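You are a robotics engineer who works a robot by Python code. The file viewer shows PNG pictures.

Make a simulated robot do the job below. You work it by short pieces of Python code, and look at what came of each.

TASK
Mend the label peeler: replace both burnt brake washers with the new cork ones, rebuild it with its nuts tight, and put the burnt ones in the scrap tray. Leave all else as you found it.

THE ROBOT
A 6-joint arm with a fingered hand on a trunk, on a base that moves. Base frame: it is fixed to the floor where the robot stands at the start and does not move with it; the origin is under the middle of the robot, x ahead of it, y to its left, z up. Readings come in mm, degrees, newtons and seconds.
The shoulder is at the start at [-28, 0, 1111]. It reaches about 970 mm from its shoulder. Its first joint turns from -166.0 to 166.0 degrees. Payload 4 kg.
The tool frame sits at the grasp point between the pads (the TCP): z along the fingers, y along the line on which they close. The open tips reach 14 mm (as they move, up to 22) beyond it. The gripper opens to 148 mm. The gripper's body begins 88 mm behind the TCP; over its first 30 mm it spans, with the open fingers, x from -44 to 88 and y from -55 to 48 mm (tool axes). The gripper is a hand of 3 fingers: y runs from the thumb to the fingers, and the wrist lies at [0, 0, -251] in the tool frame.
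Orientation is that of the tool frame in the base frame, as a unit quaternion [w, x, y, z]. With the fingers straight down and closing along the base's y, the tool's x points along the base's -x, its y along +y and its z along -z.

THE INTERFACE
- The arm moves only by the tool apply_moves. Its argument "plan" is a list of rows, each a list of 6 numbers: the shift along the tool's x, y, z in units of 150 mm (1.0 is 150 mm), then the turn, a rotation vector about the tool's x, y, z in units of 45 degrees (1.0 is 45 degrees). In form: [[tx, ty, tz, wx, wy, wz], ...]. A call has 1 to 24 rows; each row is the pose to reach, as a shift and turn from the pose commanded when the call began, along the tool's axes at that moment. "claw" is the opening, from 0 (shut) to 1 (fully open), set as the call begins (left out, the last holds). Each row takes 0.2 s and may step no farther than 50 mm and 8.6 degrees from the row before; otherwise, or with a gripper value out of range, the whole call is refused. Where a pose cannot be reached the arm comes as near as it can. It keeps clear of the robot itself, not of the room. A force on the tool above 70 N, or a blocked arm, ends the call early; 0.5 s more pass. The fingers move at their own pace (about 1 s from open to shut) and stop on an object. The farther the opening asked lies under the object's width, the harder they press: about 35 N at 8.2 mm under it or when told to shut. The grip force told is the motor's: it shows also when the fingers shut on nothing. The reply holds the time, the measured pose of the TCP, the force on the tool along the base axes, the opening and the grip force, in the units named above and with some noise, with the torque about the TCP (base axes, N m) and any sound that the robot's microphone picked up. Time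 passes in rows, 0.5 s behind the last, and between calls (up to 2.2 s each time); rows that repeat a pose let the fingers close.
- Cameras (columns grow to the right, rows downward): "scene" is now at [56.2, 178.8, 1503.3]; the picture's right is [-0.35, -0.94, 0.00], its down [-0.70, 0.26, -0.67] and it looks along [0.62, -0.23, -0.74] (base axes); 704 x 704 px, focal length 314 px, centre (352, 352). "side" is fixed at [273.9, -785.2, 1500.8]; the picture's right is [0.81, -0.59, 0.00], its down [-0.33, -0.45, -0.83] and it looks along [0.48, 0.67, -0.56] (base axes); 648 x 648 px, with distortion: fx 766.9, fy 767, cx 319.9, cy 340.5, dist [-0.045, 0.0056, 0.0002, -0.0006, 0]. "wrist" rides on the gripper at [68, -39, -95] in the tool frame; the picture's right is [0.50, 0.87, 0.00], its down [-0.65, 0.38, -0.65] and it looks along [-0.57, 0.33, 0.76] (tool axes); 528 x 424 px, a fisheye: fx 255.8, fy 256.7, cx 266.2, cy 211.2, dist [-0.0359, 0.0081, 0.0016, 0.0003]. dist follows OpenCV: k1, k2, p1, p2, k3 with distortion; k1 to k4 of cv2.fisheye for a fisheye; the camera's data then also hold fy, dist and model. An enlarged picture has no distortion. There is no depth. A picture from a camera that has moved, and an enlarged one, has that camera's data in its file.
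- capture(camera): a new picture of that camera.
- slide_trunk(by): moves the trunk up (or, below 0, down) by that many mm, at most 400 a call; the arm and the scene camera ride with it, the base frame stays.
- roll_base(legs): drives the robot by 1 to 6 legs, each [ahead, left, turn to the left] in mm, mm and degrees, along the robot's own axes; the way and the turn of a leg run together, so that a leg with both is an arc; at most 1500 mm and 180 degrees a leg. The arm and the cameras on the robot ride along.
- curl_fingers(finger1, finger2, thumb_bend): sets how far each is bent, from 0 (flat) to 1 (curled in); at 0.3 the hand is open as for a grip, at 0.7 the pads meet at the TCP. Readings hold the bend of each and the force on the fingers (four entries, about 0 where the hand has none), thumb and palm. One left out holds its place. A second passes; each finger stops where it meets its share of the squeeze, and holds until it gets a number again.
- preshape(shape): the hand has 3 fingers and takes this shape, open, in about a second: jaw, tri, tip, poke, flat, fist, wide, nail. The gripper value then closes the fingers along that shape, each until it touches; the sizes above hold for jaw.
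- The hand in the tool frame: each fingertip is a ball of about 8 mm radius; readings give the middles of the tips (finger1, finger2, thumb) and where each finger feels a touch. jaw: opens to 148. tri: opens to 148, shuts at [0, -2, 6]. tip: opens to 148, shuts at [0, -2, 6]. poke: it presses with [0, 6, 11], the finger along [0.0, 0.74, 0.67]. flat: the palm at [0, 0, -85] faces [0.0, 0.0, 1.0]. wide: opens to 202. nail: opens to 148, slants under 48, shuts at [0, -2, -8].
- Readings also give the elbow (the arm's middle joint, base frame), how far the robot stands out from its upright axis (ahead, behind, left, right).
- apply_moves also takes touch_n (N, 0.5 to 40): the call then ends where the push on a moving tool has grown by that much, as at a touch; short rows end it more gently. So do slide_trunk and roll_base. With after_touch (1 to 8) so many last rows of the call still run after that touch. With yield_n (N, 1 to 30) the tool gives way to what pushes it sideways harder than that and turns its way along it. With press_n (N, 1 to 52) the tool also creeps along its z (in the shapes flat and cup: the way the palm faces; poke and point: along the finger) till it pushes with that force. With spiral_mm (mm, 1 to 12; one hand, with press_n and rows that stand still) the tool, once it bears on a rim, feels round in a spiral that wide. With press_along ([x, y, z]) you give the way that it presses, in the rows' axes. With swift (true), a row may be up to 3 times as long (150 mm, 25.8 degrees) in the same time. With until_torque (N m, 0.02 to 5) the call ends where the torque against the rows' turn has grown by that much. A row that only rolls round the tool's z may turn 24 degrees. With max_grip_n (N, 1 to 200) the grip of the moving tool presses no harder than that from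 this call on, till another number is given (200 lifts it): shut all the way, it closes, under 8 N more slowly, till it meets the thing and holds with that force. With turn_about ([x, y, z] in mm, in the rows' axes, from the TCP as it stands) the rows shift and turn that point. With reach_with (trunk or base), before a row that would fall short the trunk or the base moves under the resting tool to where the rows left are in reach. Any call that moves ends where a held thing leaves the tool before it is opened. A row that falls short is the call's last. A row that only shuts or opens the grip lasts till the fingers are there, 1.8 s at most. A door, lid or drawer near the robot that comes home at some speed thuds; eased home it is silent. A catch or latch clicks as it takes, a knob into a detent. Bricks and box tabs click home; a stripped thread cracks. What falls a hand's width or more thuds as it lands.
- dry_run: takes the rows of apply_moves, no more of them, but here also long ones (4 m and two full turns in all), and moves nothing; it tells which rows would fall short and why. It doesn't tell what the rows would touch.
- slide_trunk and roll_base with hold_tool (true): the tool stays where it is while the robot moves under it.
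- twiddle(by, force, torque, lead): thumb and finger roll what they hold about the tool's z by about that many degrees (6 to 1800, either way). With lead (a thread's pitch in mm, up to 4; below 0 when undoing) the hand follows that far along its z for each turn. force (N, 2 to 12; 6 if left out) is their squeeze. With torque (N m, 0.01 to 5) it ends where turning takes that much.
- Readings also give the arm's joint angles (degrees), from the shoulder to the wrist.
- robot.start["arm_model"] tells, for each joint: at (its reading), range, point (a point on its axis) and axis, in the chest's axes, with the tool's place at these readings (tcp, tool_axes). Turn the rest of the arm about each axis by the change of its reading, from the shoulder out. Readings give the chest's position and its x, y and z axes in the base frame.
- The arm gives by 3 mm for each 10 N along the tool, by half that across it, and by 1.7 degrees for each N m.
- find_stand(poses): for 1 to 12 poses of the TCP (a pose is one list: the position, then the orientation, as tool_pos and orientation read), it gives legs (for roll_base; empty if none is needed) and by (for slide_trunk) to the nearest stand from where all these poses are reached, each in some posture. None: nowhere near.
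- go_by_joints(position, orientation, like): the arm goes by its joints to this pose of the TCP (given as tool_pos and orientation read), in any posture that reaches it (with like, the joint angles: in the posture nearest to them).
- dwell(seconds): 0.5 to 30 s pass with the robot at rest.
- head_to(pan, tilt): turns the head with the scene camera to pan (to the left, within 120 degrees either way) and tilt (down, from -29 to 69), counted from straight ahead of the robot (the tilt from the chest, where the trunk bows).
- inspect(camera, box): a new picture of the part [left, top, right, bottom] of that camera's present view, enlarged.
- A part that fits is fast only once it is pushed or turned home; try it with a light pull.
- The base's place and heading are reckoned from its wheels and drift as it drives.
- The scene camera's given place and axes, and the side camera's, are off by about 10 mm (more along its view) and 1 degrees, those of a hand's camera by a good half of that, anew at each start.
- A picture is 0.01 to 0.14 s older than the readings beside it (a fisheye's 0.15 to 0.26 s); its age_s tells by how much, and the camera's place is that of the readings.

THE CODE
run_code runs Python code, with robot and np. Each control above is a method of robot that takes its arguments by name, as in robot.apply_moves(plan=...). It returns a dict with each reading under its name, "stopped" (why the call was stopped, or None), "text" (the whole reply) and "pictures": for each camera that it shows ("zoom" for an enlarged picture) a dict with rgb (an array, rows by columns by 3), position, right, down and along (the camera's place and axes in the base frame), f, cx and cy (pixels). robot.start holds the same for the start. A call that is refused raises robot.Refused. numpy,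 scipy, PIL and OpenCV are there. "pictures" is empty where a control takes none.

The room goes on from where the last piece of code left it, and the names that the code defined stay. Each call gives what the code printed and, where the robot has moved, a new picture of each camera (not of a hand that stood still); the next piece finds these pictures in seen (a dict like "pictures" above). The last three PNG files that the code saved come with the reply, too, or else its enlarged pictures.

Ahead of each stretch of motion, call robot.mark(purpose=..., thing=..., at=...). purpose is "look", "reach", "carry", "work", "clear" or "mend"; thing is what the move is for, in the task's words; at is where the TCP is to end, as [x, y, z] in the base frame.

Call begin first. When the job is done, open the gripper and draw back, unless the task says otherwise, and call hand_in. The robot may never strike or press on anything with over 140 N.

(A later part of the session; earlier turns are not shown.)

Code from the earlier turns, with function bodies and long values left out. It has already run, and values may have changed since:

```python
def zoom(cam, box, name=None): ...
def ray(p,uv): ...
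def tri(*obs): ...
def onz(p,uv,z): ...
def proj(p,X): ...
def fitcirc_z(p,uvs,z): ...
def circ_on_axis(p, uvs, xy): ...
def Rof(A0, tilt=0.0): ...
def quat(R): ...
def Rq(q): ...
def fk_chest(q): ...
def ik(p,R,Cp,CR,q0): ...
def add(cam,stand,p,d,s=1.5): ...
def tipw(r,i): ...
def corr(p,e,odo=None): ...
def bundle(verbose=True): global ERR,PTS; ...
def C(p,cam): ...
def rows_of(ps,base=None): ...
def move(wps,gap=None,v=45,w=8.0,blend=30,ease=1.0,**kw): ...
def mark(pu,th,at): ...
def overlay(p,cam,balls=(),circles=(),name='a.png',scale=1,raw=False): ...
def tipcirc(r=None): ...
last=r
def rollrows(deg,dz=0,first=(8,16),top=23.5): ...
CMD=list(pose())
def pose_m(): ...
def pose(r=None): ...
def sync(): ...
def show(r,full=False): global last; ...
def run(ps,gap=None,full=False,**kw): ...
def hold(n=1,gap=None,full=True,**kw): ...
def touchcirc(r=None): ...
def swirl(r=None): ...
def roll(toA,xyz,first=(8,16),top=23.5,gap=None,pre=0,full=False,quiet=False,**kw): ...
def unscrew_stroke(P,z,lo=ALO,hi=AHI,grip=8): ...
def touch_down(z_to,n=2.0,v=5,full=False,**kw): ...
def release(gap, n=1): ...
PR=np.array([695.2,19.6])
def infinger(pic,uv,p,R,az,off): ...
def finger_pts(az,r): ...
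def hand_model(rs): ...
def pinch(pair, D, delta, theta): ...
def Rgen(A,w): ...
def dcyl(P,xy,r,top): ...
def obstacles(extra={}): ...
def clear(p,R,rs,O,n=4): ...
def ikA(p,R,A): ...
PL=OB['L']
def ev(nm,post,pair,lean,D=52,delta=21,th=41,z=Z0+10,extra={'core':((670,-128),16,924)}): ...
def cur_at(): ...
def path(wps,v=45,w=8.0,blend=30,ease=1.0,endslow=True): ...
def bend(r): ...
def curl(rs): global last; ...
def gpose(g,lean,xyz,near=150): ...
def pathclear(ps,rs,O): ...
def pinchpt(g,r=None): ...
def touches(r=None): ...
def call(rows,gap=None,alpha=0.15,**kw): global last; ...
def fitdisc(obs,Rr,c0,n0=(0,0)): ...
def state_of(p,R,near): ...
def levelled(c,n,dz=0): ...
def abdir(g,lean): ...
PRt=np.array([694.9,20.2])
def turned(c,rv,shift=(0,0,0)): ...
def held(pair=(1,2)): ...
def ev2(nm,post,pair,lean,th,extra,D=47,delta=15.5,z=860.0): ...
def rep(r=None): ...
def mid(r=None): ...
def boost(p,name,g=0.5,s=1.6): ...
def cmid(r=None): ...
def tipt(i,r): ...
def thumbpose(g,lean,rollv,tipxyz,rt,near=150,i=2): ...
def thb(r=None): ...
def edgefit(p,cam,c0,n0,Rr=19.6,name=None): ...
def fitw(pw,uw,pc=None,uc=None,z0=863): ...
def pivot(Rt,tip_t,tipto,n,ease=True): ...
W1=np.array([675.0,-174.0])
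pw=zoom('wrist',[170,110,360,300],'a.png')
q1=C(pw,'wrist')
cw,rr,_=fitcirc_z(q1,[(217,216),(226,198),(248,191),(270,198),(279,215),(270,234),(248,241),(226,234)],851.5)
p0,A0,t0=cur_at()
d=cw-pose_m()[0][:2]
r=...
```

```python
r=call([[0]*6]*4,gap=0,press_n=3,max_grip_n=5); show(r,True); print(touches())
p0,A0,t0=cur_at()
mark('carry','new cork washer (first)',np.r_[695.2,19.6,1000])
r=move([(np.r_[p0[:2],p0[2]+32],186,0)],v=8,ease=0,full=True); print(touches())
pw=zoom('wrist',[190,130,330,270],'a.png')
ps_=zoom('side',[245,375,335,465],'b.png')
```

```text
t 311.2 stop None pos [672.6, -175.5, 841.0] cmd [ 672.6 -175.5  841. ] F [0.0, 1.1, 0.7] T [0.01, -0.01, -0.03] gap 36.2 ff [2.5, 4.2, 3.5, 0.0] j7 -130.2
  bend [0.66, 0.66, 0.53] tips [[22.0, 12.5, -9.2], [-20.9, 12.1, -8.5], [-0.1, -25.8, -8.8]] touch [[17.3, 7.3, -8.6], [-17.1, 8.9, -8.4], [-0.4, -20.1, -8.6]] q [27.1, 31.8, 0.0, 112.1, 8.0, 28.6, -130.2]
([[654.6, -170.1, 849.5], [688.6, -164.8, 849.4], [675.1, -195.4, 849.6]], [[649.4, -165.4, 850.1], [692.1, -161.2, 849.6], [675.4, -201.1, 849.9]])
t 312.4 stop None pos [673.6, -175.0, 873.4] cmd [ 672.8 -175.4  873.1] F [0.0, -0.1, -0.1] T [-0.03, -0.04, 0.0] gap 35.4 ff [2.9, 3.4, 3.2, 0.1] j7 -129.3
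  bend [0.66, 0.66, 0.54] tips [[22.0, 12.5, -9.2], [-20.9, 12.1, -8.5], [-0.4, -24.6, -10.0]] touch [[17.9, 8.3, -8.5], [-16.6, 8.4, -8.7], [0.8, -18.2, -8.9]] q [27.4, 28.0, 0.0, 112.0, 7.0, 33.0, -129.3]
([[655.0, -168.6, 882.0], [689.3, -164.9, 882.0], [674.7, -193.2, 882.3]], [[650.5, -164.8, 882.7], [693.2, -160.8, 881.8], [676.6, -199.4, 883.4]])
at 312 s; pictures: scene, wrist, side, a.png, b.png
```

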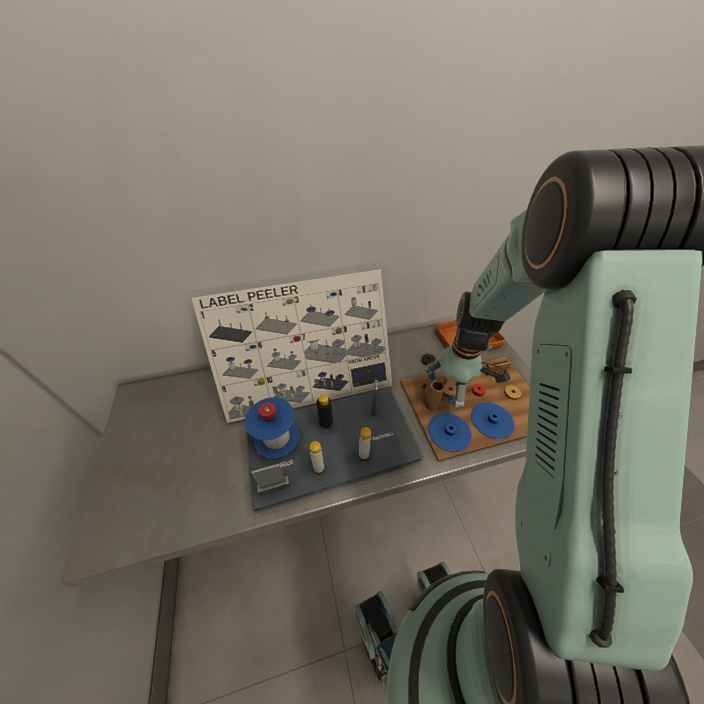

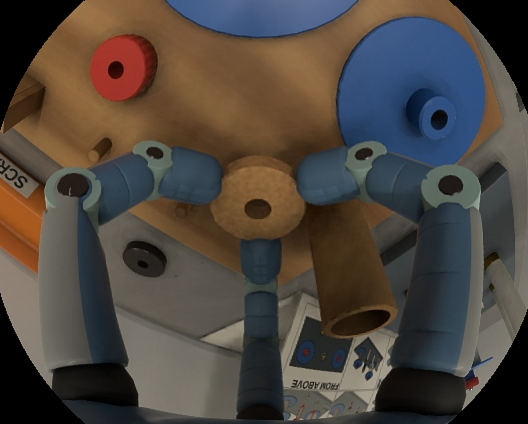

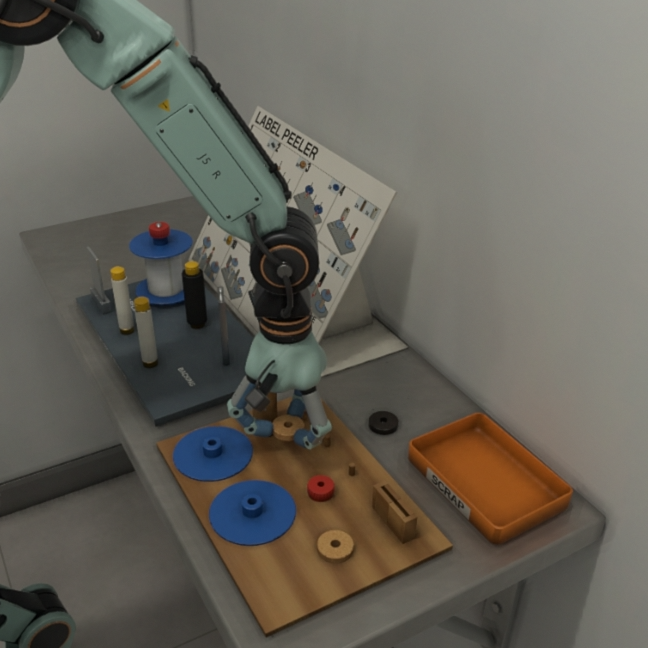

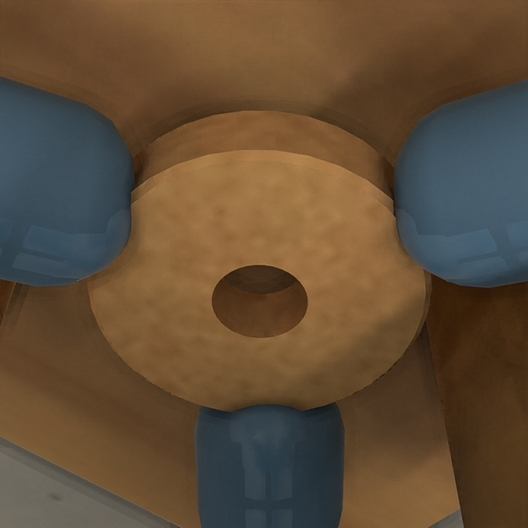

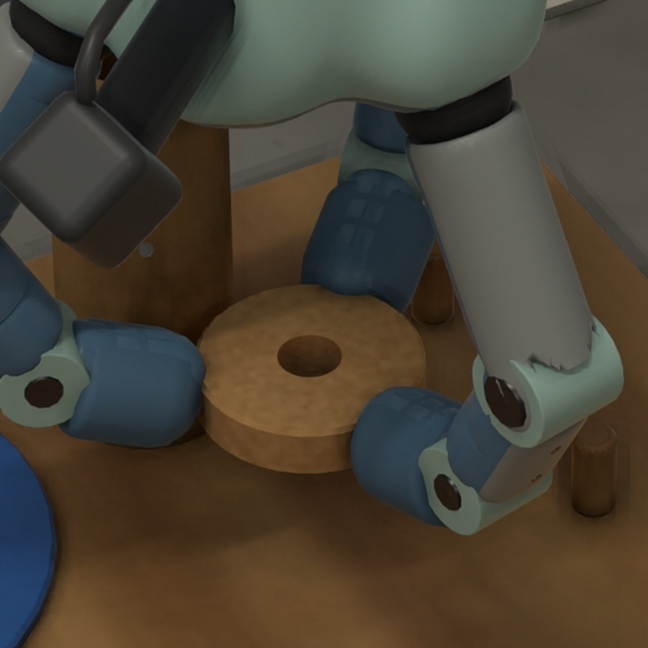

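```python
def intool(X,r=None):
    p,R=pose(r or last); return R.T@(np.array(X)-p)
q1=C(pw,'wrist'); zt=last['tool_pos'][2]+9.8
cw,rr,_=fitcirc_z(q1,[(212,301),(226,275),(260,265),(294,275),(308,301),(294,327),(260,338),(226,327)],zt); print(cw,rr,intool(np.r_[cw,zt]))
cw2,rr,_=fitcirc_z(q1,[(88,290),(132,196),(190,161),(260,150),(330,161),(392,196),(431,290),(410,352),(360,395),(160,395),(110,350)],zt-0.7); print(cw2,rr,intool(np.r_[cw2,zt]))
print(PR,PRt)
p0,A0,t0=cur_at()
r=move([(np.r_[p0[:2],1003],186,0),(np.r_[695.2,19.6,1003],186,0),(np.r_[695.2,19.6,990],186,0)],v=38,blend=[60,8],full=True)
pw=zoom('wrist',[190,110,330,270],'a.png')
ps_=zoom('side',[180,240,270,330],'b.png')
pc_=zoom('scene',[350,350,410,410],'c.png')
```

```text
[ 673.43957191 -175.48618262] 5.614792908239704 [ 0.26974935 -0.48340836 -9.79773761]
[ 673.71465152 -175.22102636] 20.310655922473583 [-0.03136614 -0.24824647 -9.79996875]
[695.2  19.6] [694.9  20.2]
t 314.8 stop None pos [697.3, 18.1, 990.8] cmd [695.5  19.4 990.1] F [-0.4, 1.6, -0.2] T [-0.01, 0.02, 0.0] gap 35.1 ff [2.7, 3.5, 4.4, 0.0] j7 -99.0
  bend [0.66, 0.66, 0.53] tips [[21.6, 11.5, -8.4], [-22.8, 10.7, -8.7], [-0.4, -24.7, -8.1]] touch [[17.6, 6.9, -8.7], [-17.5, 7.1, -9.3], [0.8, -19.7, -7.9]] q [2.4, 11.4, 0.0, 113.7, 0.5, 46.8, -99.0]
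at 315 s; pictures: scene, wrist, side, a.png, b.png, c.png
```

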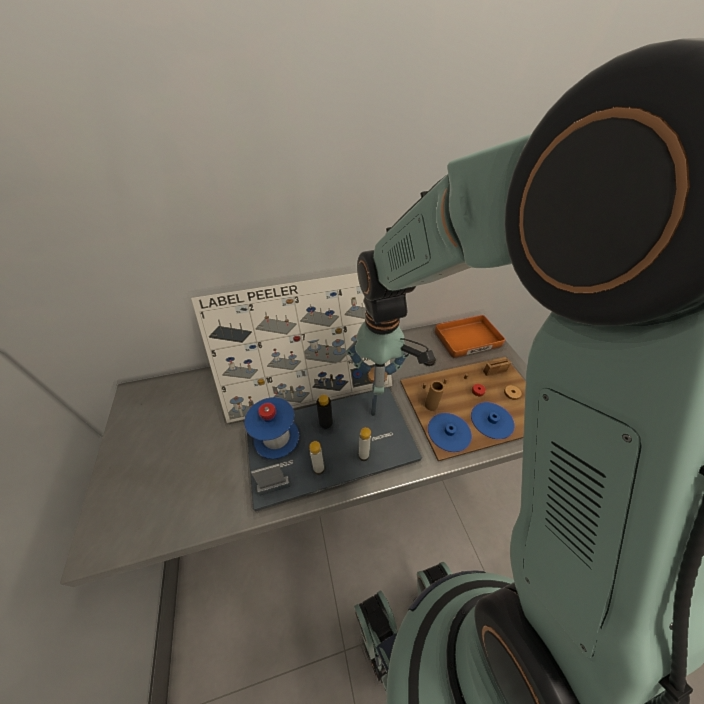

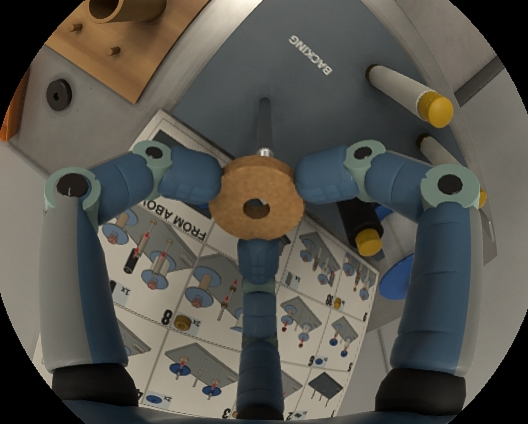

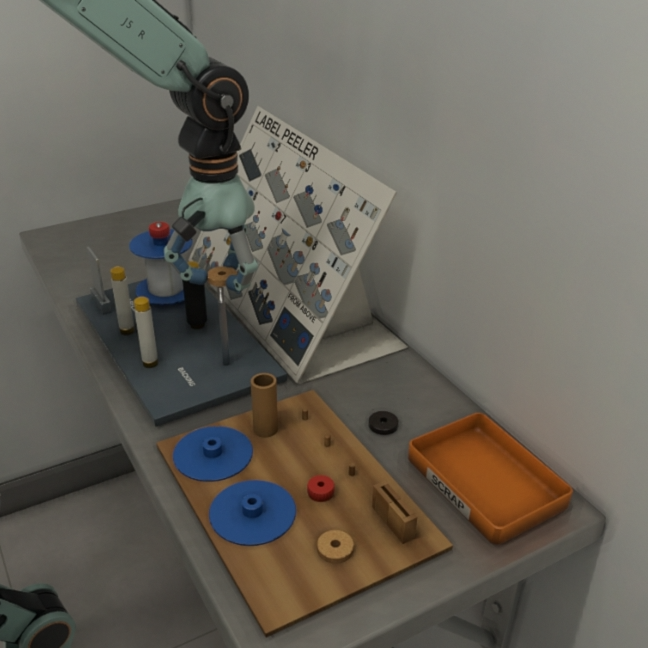

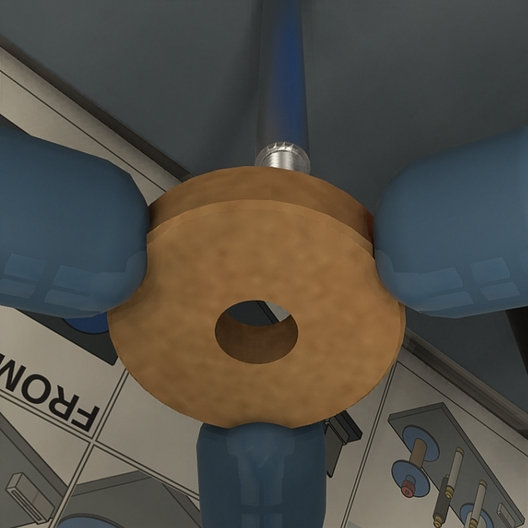

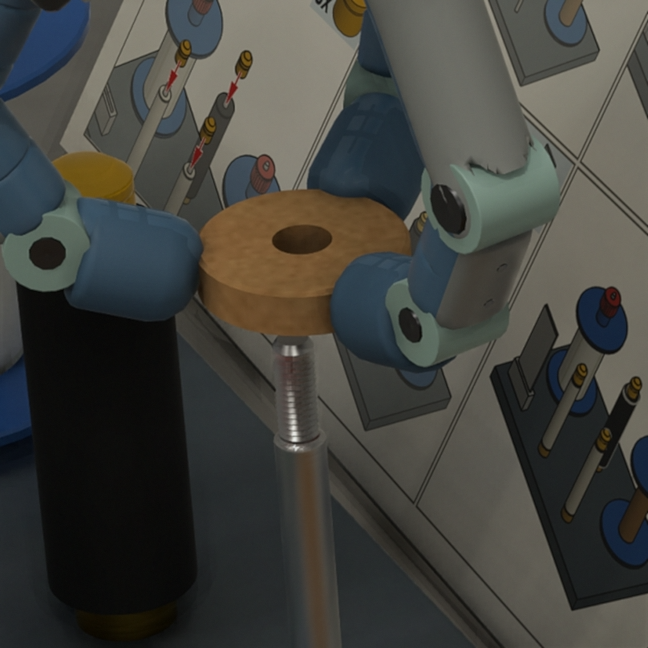

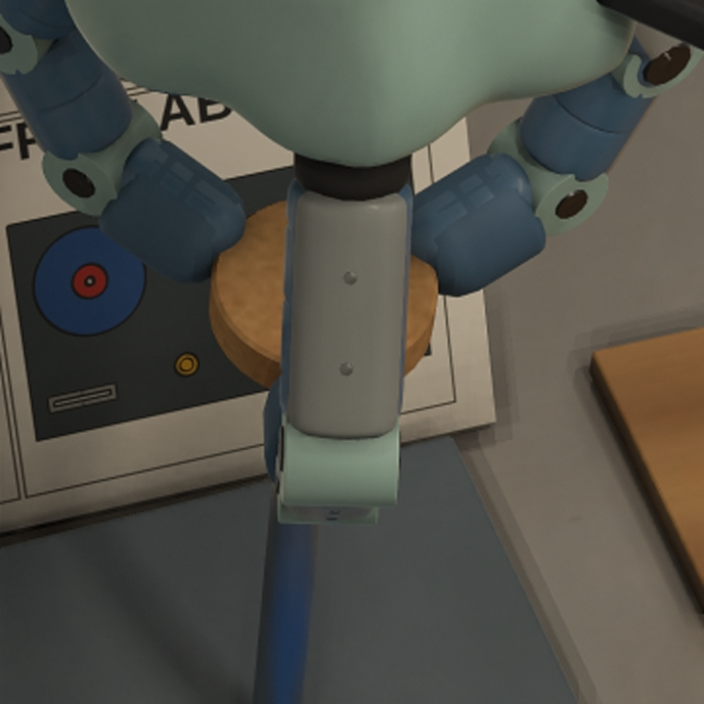

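```python
q1=C(pw,'wrist'); zt=last['tool_pos'][2]+9.8
cw,rr,_=fitcirc_z(q1,[(215,332),(227,309),(256,300),(286,309),(298,331),(286,354),(257,364),(227,354)],zt); print(cw,rr)
sh=onz(q1,(283.5,163),959.5); print('shoulder',sh.round(1),'offset',(sh[:2]-cw).round(1))
qs=C(ps_,'side'); a=onz(qs,(302,239),zt-2.7); b=onz(qs,(300.5,441),956.8); print(a.round(1),b.round(1),(b-a).round(1))
```

```text
[697.63826943  17.38007612] 5.617896300058292
shoulder [692.7  18.6 959.5] offset [-5.   1.2]
[699.3  20.7 997.9] [694.5  18.  956.8] [ -4.8  -2.7 -41.1]
at 315 s; pictures: none, as the robot has not moved
```

```python
mark('carry','new cork washer (first)',[694.4,20.4,899])
r=move([([694.0,20.8,984],186,0),([694.4,20.4,950],186,0)],v=5,ease=0,blend=3,touch_n=3,full=True)
pw=zoom('wrist',[190,130,330,290],'a.png')
```

```text
t 317.0 stop None pos [696.1, 21.0, 951.4] cmd [694.7  20.5 950.2] F [0.7, 0.2, 0.1] T [0.03, -0.01, 0.03] gap 35.1 ff [3.5, 3.0, 4.4, 0.0] j7 -98.9
  bend [0.66, 0.66, 0.53] tips [[21.6, 11.5, -8.4], [-22.3, 11.1, -7.5], [-0.4, -24.7, -8.1]] touch [[18.4, 7.1, -9.3], [-17.0, 7.3, -8.1], [0.2, -20.4, -8.8]] q [2.2, 15.3, 0.0, 115.9, 0.6, 40.7, -98.9]
at 317 s; pictures: scene, wrist, side, a.png
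```

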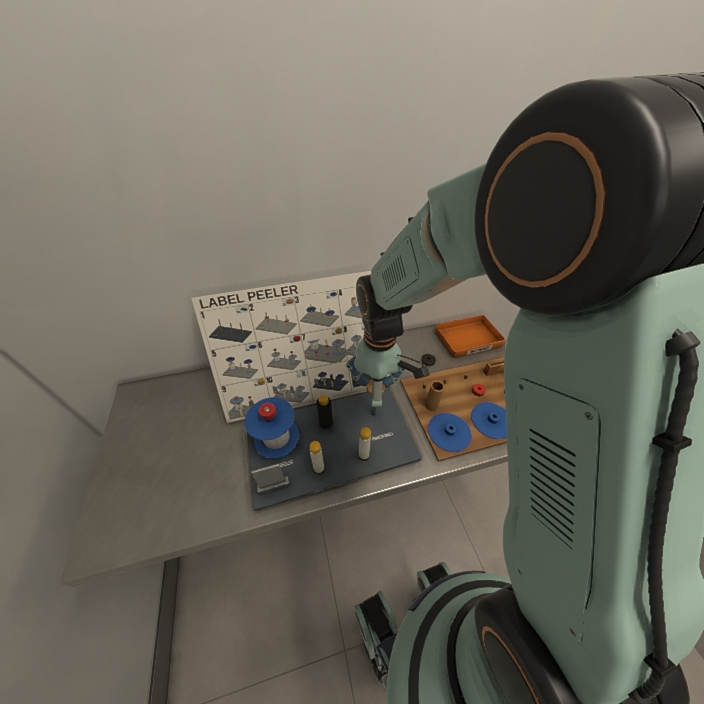

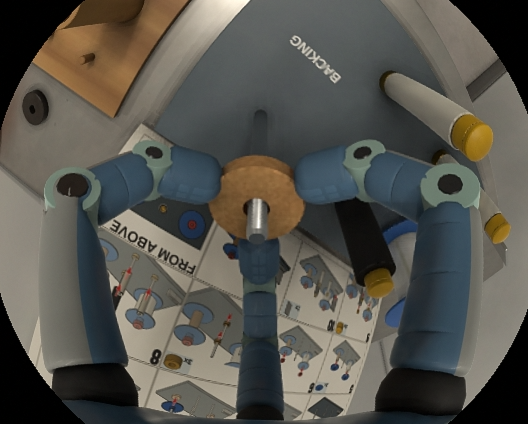

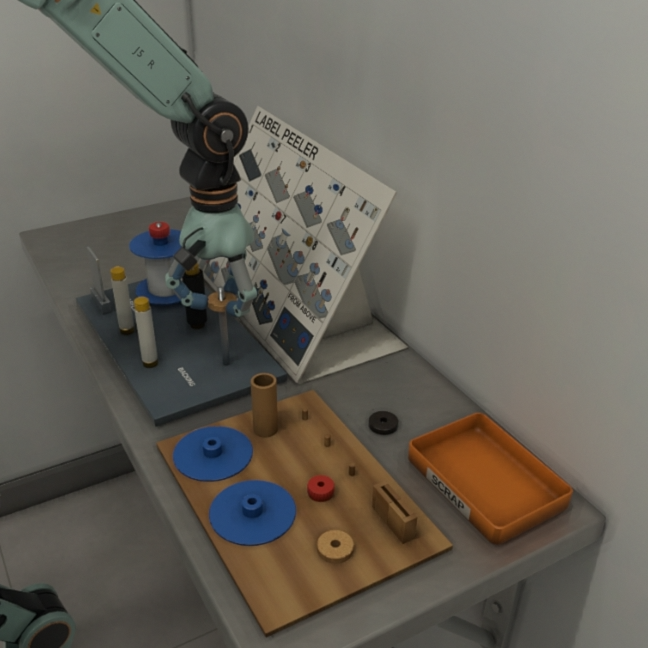

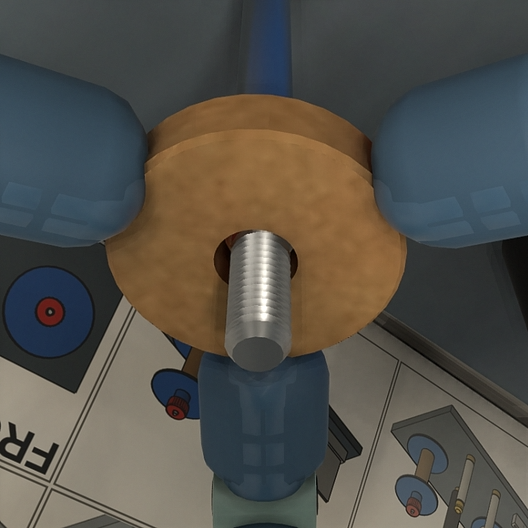

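```python
r=move([([694.8,20.4,899],186,0)],v=14,full=True)
mark('clear','new cork washer (first)',[694.8,20.4,1010])
r=release(48,2); show(r,True)
pw=zoom('wrist',[190,90,330,250],'a.png')
print(PL)
```

```text
t 318.5 stop None pos [696.3, 21.6, 898.6] cmd [695.   20.6 898.9] F [-0.4, 0.8, -0.4] T [-0.06, 0.02, -0.01] gap 35.1 ff [3.4, 3.1, 4.4, 0.0] j7 -99.0
  bend [0.66, 0.66, 0.53] tips [[21.6, 11.5, -8.4], [-22.3, 11.1, -7.5], [-0.4, -24.7, -8.1]] touch [[18.3, 7.4, -10.0], [-17.1, 7.0, -7.1], [0.2, -20.2, -8.5]] q [2.1, 21.2, 0.0, 117.4, 0.7, 33.4, -99.0]
t 319.9 stop None pos [696.4, 21.5, 898.9] cmd [695.2  20.7 898.9] F [-0.3, 0.4, -0.2] T [0.05, 0.0, 0.01] gap 48.7 ff [0.1, 0.0, 0.1, 0.0] j7 -99.0
  bend [0.61, 0.61, 0.49] tips [[28.0, 15.9, -8.4], [-28.6, 15.8, -7.3], [-0.6, -32.2, -8.2]] touch None q [2.1, 21.1, 0.0, 117.4, 0.7, 33.4, -99.0]
[712.35295154 250.08284446]
at 320 s; pictures: scene, wrist, side, a.png
```

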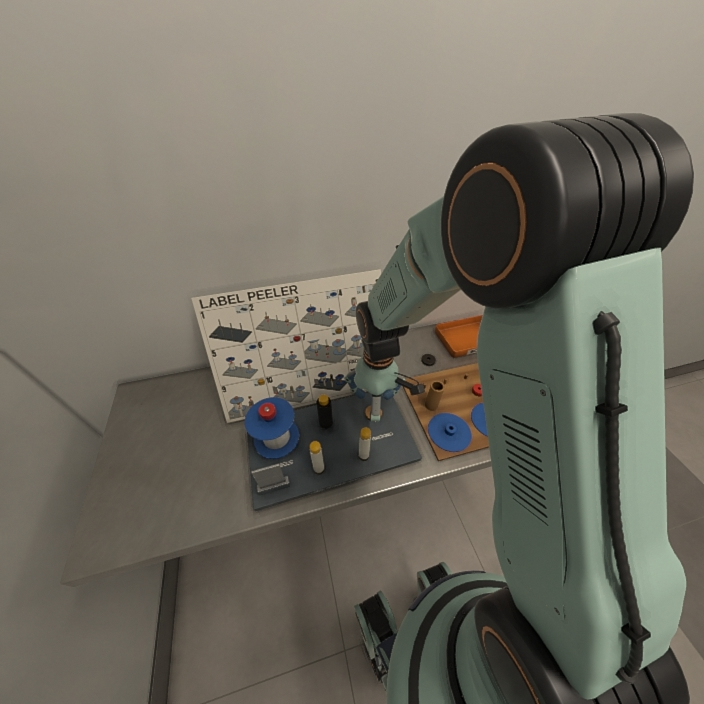

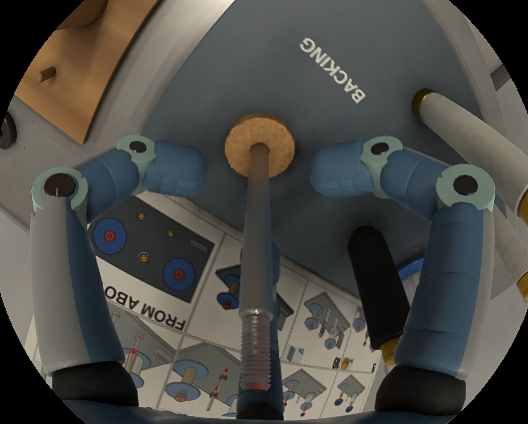

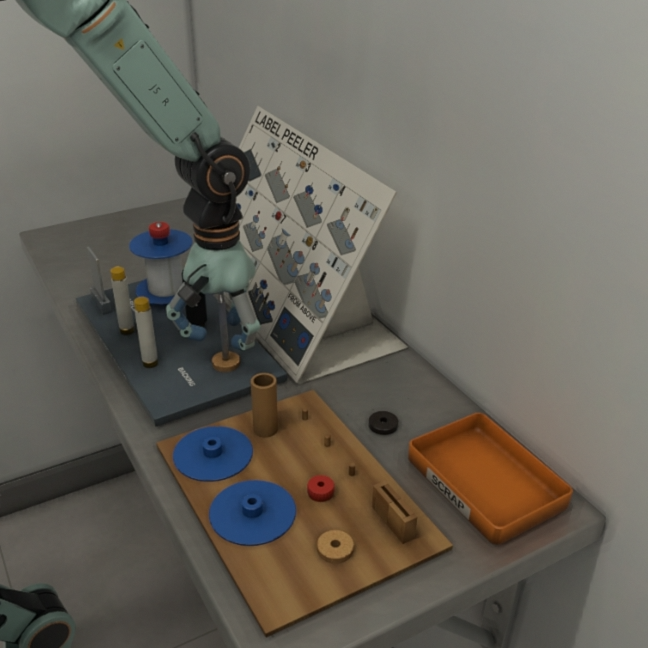

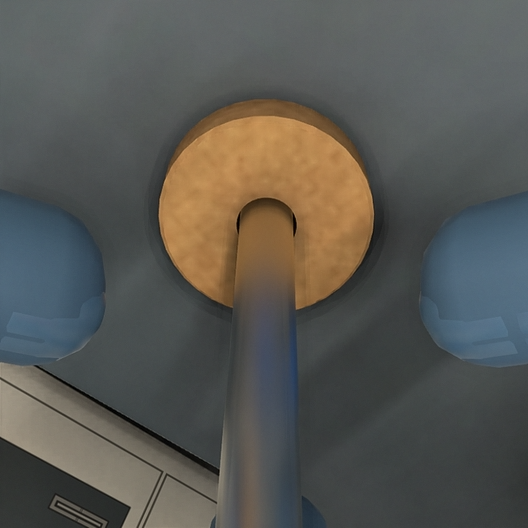

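```python
PR2=np.array([695.8,20.6])
p0,A0,t0=cur_at()
mark('reach','left nut',np.r_[PL,1015])
r=move([(np.r_[p0[:2],1022],186,0),(np.r_[PL,1022],100,0)],v=42,w=8.3,blend=32,full=True)
r=robot.preshape(shape='tip'); show(r,True)
pw=zoom('wrist',[205,90,315,200],'a.png')
pc_=zoom('scene',[235,370,315,470],'c.png')
```

```text
t 323.3 stop None pos [711.6, 248.0, 1022.6] cmd [ 712.2  249.8 1022.1] F [-0.2, -0.6, -0.6] T [-0.01, -0.01, -0.01] gap 48.7 ff [0.1, 0.0, 0.1, 0.1] j7 18.7
  bend [0.61, 0.61, 0.49] tips [[28.0, 15.9, -8.4], [-28.6, 15.8, -7.3], [-0.6, -32.2, -8.2]] touch None q [-26.6, 17.4, 0.0, 99.0, -4.4, 56.2, 18.7]
t 324.2 stop None pos [711.7, 247.9, 1022.6] cmd [ 712.2  249.8 1022.1] F [-0.6, 0.1, -0.5] T [0.02, 0.01, 0.02] gap 140.5 ff [0.0, 0.0, 0.1, 0.0] j7 18.5
  bend [0.32, 0.31, 0.32] tips [[68.2, 40.0, 6.2], [-69.3, 39.7, 5.5], [-0.1, -80.0, 5.9]] touch None q [-26.5, 17.4, 0.0, 99.1, -4.3, 56.2, 18.5]
at 324 s; pictures: scene, wrist, side, a.png, c.png
```

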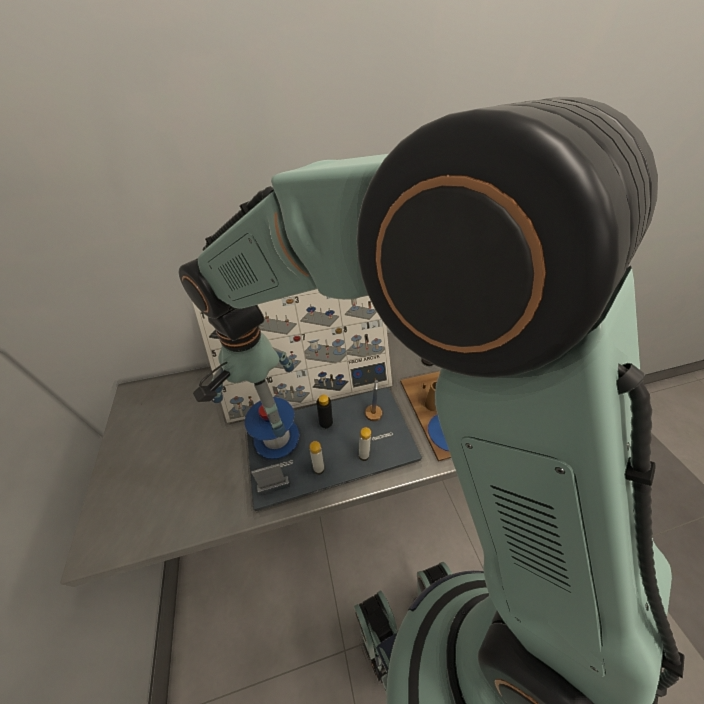

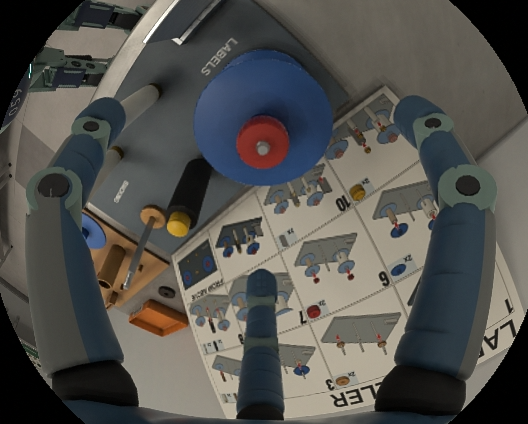

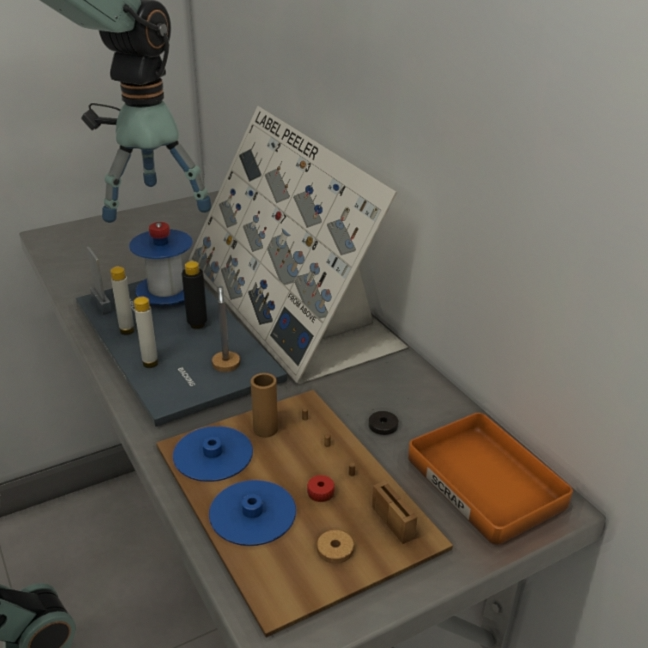

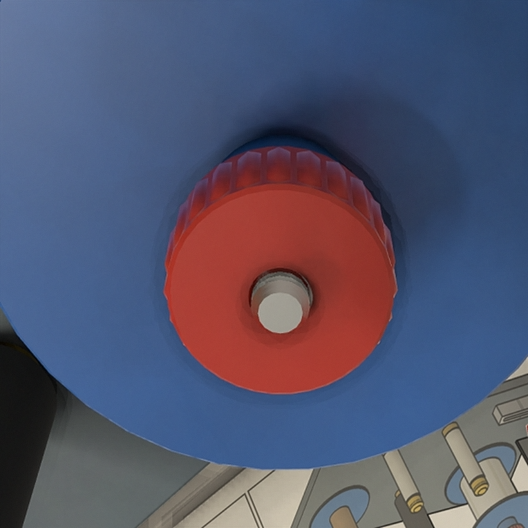

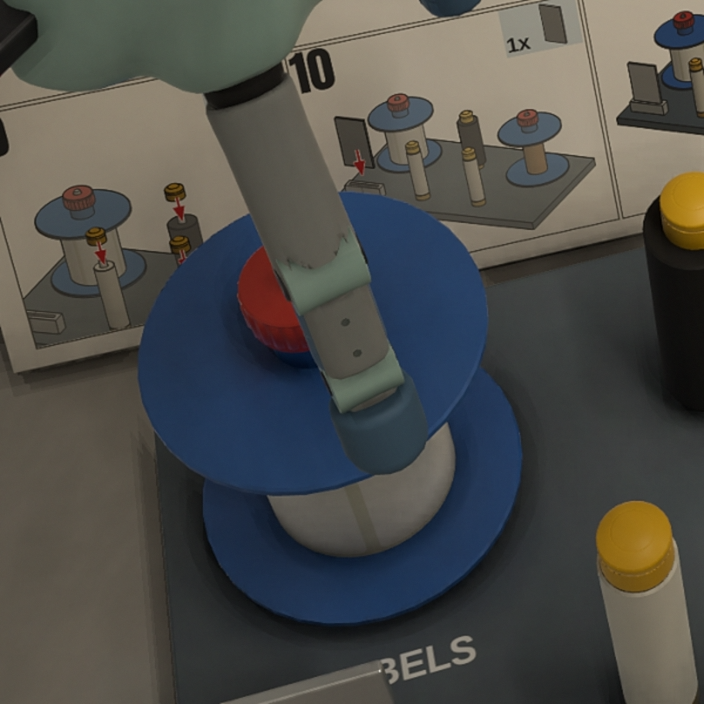

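```python
q1=C(pw,'wrist')
print('tip',fitcirc_z(q1,[(258,312),(265,297),(280,292),(296,298),(302,313),(295,328),(280,333),(264,327)],980))
print('nut',fitcirc_z(q1,[(168,290),(195,222),(280,190),(365,222),(393,290),(370,358),(280,394),(192,358)],973.5))
print('nut',fitcirc_z(q1,[(168,290),(195,222),(280,190),(365,222),(393,290),(370,358),(280,394),(192,358)],975.5))
```

```text
tip (array([714.16234332, 249.72103269]), np.float64(2.9870305744693244), np.float64(0.032191064378321366))
nut (array([715.03092546, 248.7886199 ]), np.float64(15.588157906216608), np.float64(0.2069777409972842))
nut (array([714.39223363, 249.56541772]), np.float64(15.36436512391991), np.float64(0.204006246558439))
at 324 s; pictures: none, as the robot has not moved
```

```python
PLn=np.array([713.6,250.0])
mark('reach','left nut',np.r_[PLn,971])
r=move([(np.r_[PLn,1005],100,0),(np.r_[PLn,971],100,0)],gap=48,v=10,full=True)
r=hold(2,gap=0,max_grip_n=8); print(touchcirc(),swirl())
```

```text
t 326.2 stop None pos [714.2, 251.0, 971.4] cmd [713.7 250.2 971.1] F [0.0, -0.5, 0.2] T [0.01, 0.02, -0.02] gap 54.2 ff [0.0, 0.1, 0.1, 0.0] j7 18.9
  bend [0.57, 0.57, 0.54] tips [[27.9, 16.2, 5.6], [-28.6, 15.8, 6.4], [0.5, -38.1, 5.9]] touch None q [-26.3, 21.8, 0.0, 101.6, -4.7, 49.2, 18.9]
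t 328.1 stop None pos [713.4, 250.3, 978.2] cmd [713.4 250.3 978.2] F [0.2, -1.3, 7.6] T [0.06, 0.07, 0.0] gap 16.8 ff [1.3, 0.7, 0.7, 0.0] j7 18.8
  bend [0.64, 0.63, 0.65] tips [[14.2, 8.3, 8.4], [-18.9, 10.2, 7.8], [-0.6, -18.7, 6.5]] touch [[12.5, 7.0, 6.3], [-13.5, 8.3, 7.6], [0.1, -15.9, 7.2]] q [-26.3, 21.3, 0.0, 101.4, -4.6, 49.8, 18.8]
(array([713.03, 249.34, 971.17]), np.float64(30.8)) (array([ 0.3,  1.6, -1.8]), array([16.4, 21.5, 18.7]))
at 328 s; pictures: scene, wrist, side
```

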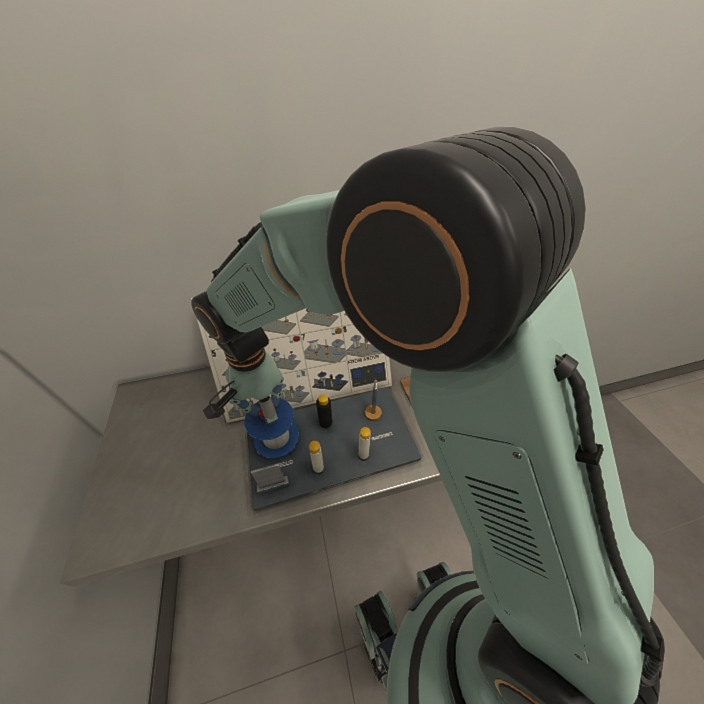

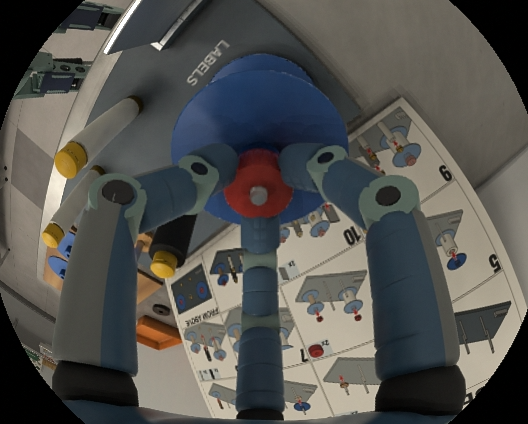

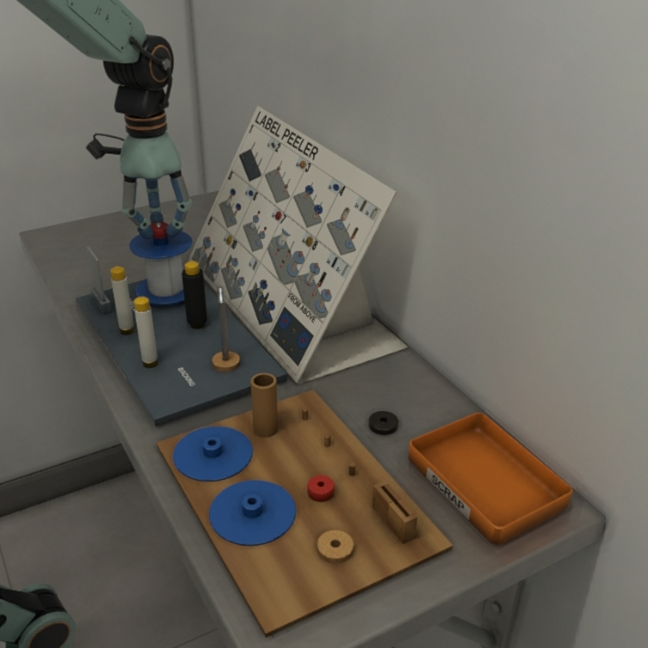

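```python
print(last['text'])
CMD[0]=np.array([713.7,250.2,971.1]); CMD[1]=Rgen(100,np.zeros(2))
r=robot.dwell(seconds=0.5); show(r,True); print(r.get('mean force'),touchcirc(),swirl())
ps_=zoom('side',[125,190,205,270],'b.png')
pw=zoom('wrist',[190,110,330,270],'a.png')
```

```text
clock: 328.1
tool_pos: [713.4, 250.3, 978.2]
orientation: [-0.001, 0.643, 0.766, 0.002]
contact_force: [0.2, -1.3, 7.6]
mean force: [0.3, -1.06, 5.67]
torque: [0.06, 0.07, 0.0]
finger_gap: 16.8
finger_force: 7.9
shape: tip
bend: [0.64, 0.63, 0.65]
finger forces: [1.3, 0.7, 0.0, 0.0, 0.7, 0.0]
fingertips: [[14.2, 8.3, 8.4], [-18.9, 10.2, 7.8], [-0.6, -18.7, 6.5]]
touch: [[12.5, 7.0, 6.3], [-13.5, 8.3, 7.6], [0.1, -15.9, 7.2]]
joint angles: [-26.3, 21.3, 0.0, 101.4, -4.6, 49.8, 18.8]
elbow: [461.1, 111.4, 1420.6]
joints allow a turn about the tool's z of: [150.0, -190.0]
trunk travel left (down, up): [-262.0, 55.0]
robot x, y, heading: [290.8, 37.5, -0.4]
stands out: [484.0, 287.0, 354.0, 260.0]
chest position: [228.6, 37.4, 1115.7]
chest axes: [[0.9896, -0.004, -0.1436], [0.0041, 1.0, 0.0007], [0.1436, -0.0012, 0.9896]]
head pan, tilt: [-20.6, 48.1]
t 328.6 stop None pos [713.8, 250.4, 978.6] cmd [713.7 250.2 971.1] F [-1.7, -2.5, 17.5] T [-0.03, 0.07, 0.08] gap 16.8 ff [0.0, 0.0, 0.0, 0.0] j7 18.8
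  bend [0.65, 0.64, 0.65] tips [[14.0, 7.7, 7.1], [-15.5, 9.0, 6.6], [0.3, -17.7, 5.4]] touch None q [-26.3, 21.3, 0.0, 101.3, -4.6, 50.0, 18.8]
[-0.99, -2.13, 16.8] None (array([-1.2, -0.1,  1. ]), array([16. , 17.9, 17.7]))
at 329 s; pictures: scene, wrist, side, b.png, a.png
```

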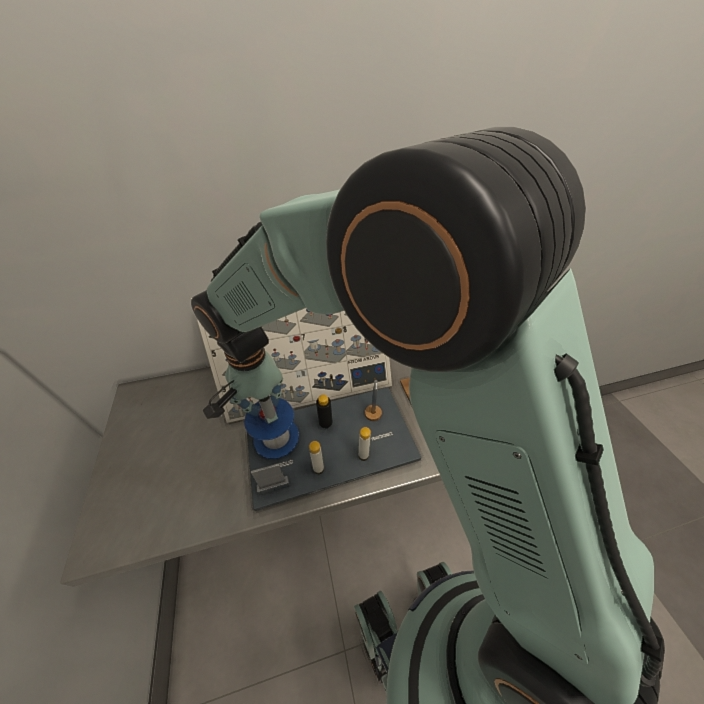

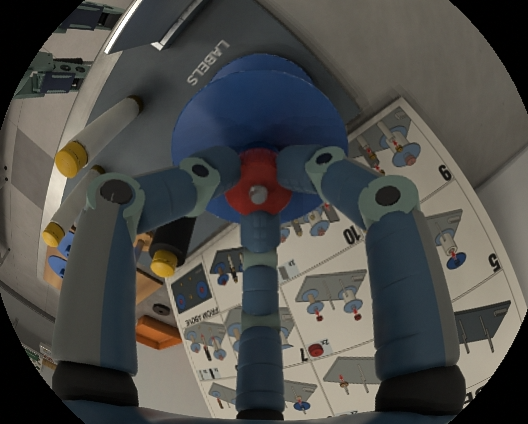

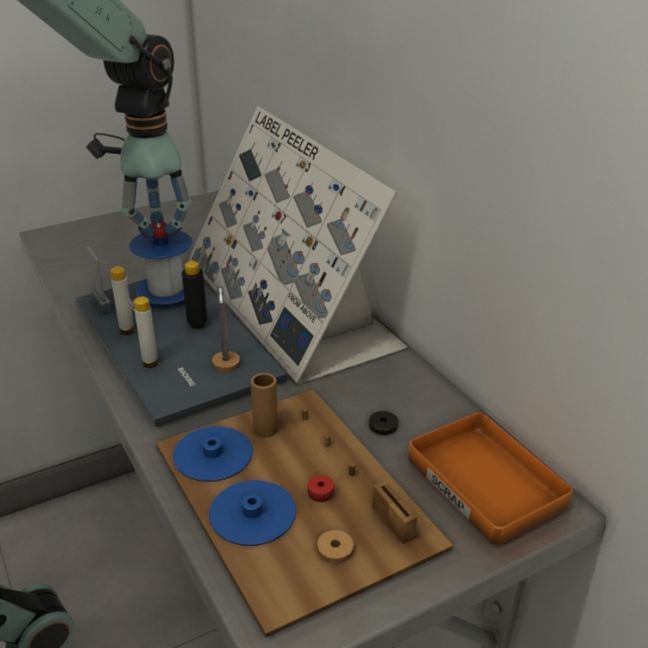

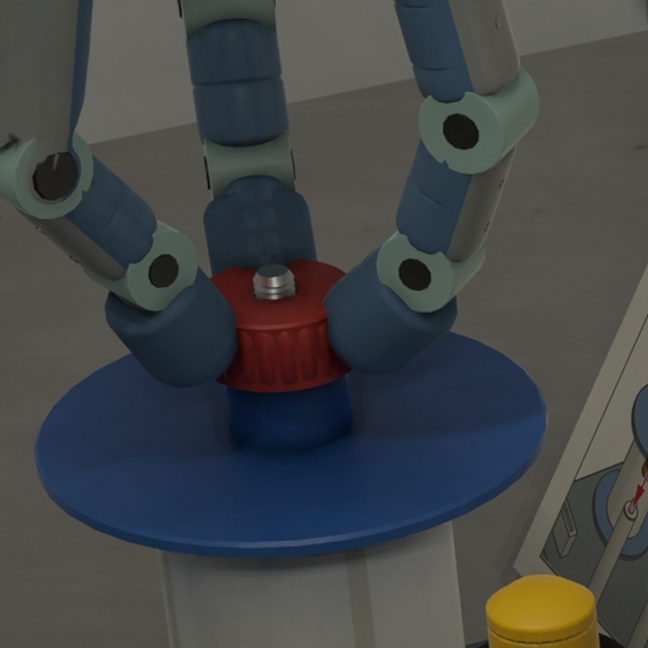

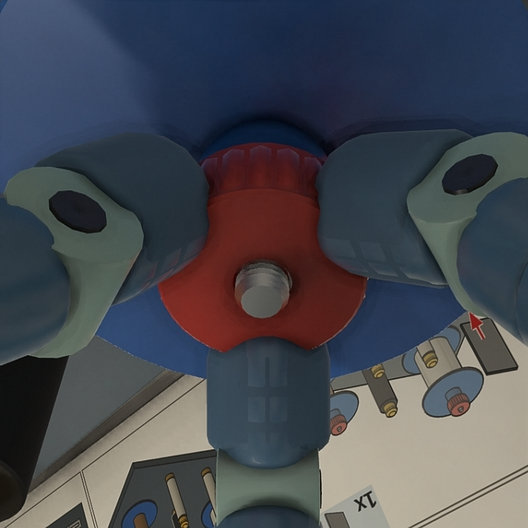

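```python
mark('mend','left nut',np.r_[713.3,249.8,971])
r=call([[0]*6],gap=42,alpha=0); show(r,True); print(swirl())
r=call(rows_of([(np.r_[713.3,249.8,971.0],Rgen(100,np.zeros(2)))]*3),gap=0,max_grip_n=6,alpha=0); show(r,True); print(r.get('mean force'),touchcirc(),swirl())
```

```text
t 330.2 stop None pos [714.3, 251.2, 977.9] cmd [713.7 250.2 971.1] F [0.1, 0.5, -0.1] T [-0.02, -0.02, 0.04] gap 42.3 ff [0.0, 0.0, 0.0, 0.0] j7 18.9
  bend [0.59, 0.59, 0.58] tips [[23.9, 14.3, 5.8], [-24.5, 14.0, 5.8], [0.3, -28.8, 5.6]] touch None q [-26.3, 21.3, 0.0, 101.2, -4.6, 50.1, 18.9]
(array([0.9, 0.3, 0.6]), array([27.9, 28.2, 28.8]))
t 331.9 stop None pos [712.9, 248.7, 979.3] cmd [712.9 248.7 979.3] F [-3.0, -1.9, 18.0] T [-0.01, 0.02, 0.02] gap 15.4 ff [0.0, 0.0, 0.0, 0.0] j7 18.7
  bend [0.64, 0.64, 0.66] tips [[16.4, 9.3, 7.3], [-16.0, 9.1, 7.6], [-0.1, -16.7, 7.4]] touch None q [-26.2, 21.0, 0.0, 101.5, -4.6, 50.0, 18.7]
[-1.6, -1.45, 15.04] None (array([-0.4,  0.4, -0.3]), array([18.9, 18.4, 16.7]))
at 332 s; pictures: scene, wrist, side
```

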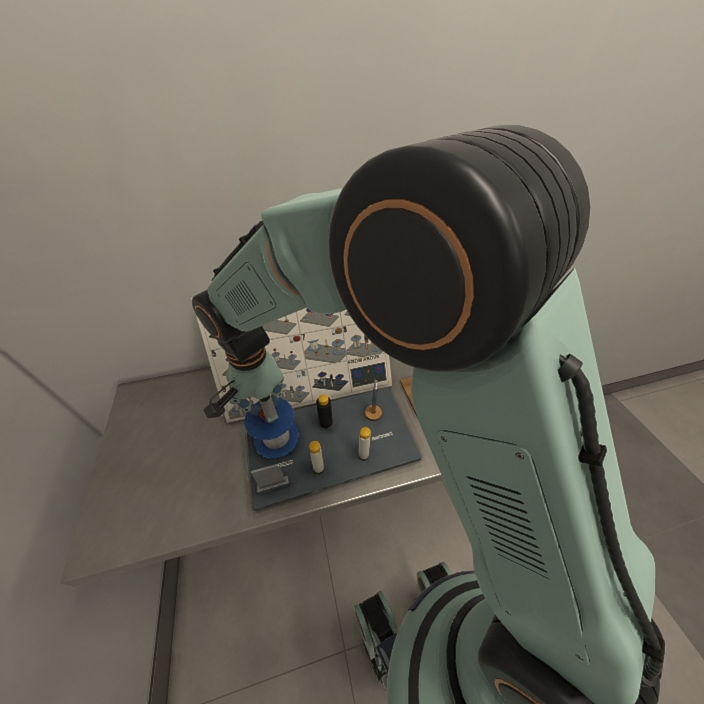

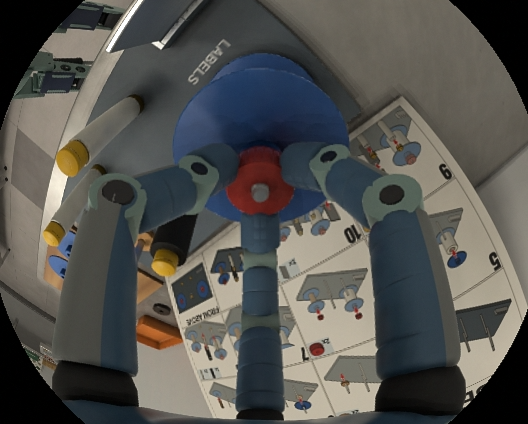

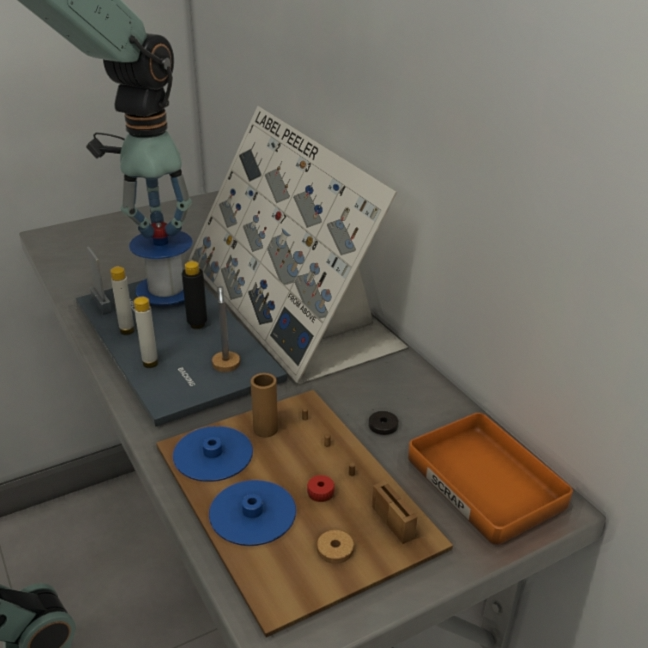

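```python
r=call([[0]*6],gap=42,alpha=0); show(r,True); sync()
r=move([(np.r_[713.3,249.8,970.8],100,0)],v=4,full=True); print(swirl())
```

```text
t 334.1 stop None pos [714.4, 248.2, 977.8] cmd [712.9 248.7 979.3] F [0.2, 0.6, 0.6] T [0.03, 0.0, -0.01] gap 41.7 ff [0.1, 0.0, 0.1, 0.1] j7 18.7
  bend [0.59, 0.58, 0.59] tips [[25.3, 14.6, 6.1], [-25.4, 15.4, 5.4], [-0.7, -28.9, 5.4]] touch None q [-26.2, 21.1, 0.0, 101.4, -4.6, 50.1, 18.7]
t 335.3 stop None pos [711.9, 251.1, 966.1] cmd [713.1 250.  970.1] F [0.4, 0.1, -0.6] T [0.0, -0.01, -0.02] gap 41.4 ff [0.0, 0.0, 0.0, 0.0] j7 19.1
  bend [0.59, 0.59, 0.59] tips [[25.3, 14.6, 6.1], [-24.5, 14.4, 5.9], [-0.7, -28.9, 5.4]] touch None q [-26.3, 22.1, 0.0, 102.3, -4.8, 48.2, 19.1]
(array([-0. , -0.4, -1.4]), array([29.2, 28.4, 28.9]))
at 335 s; pictures: scene, wrist, side
```

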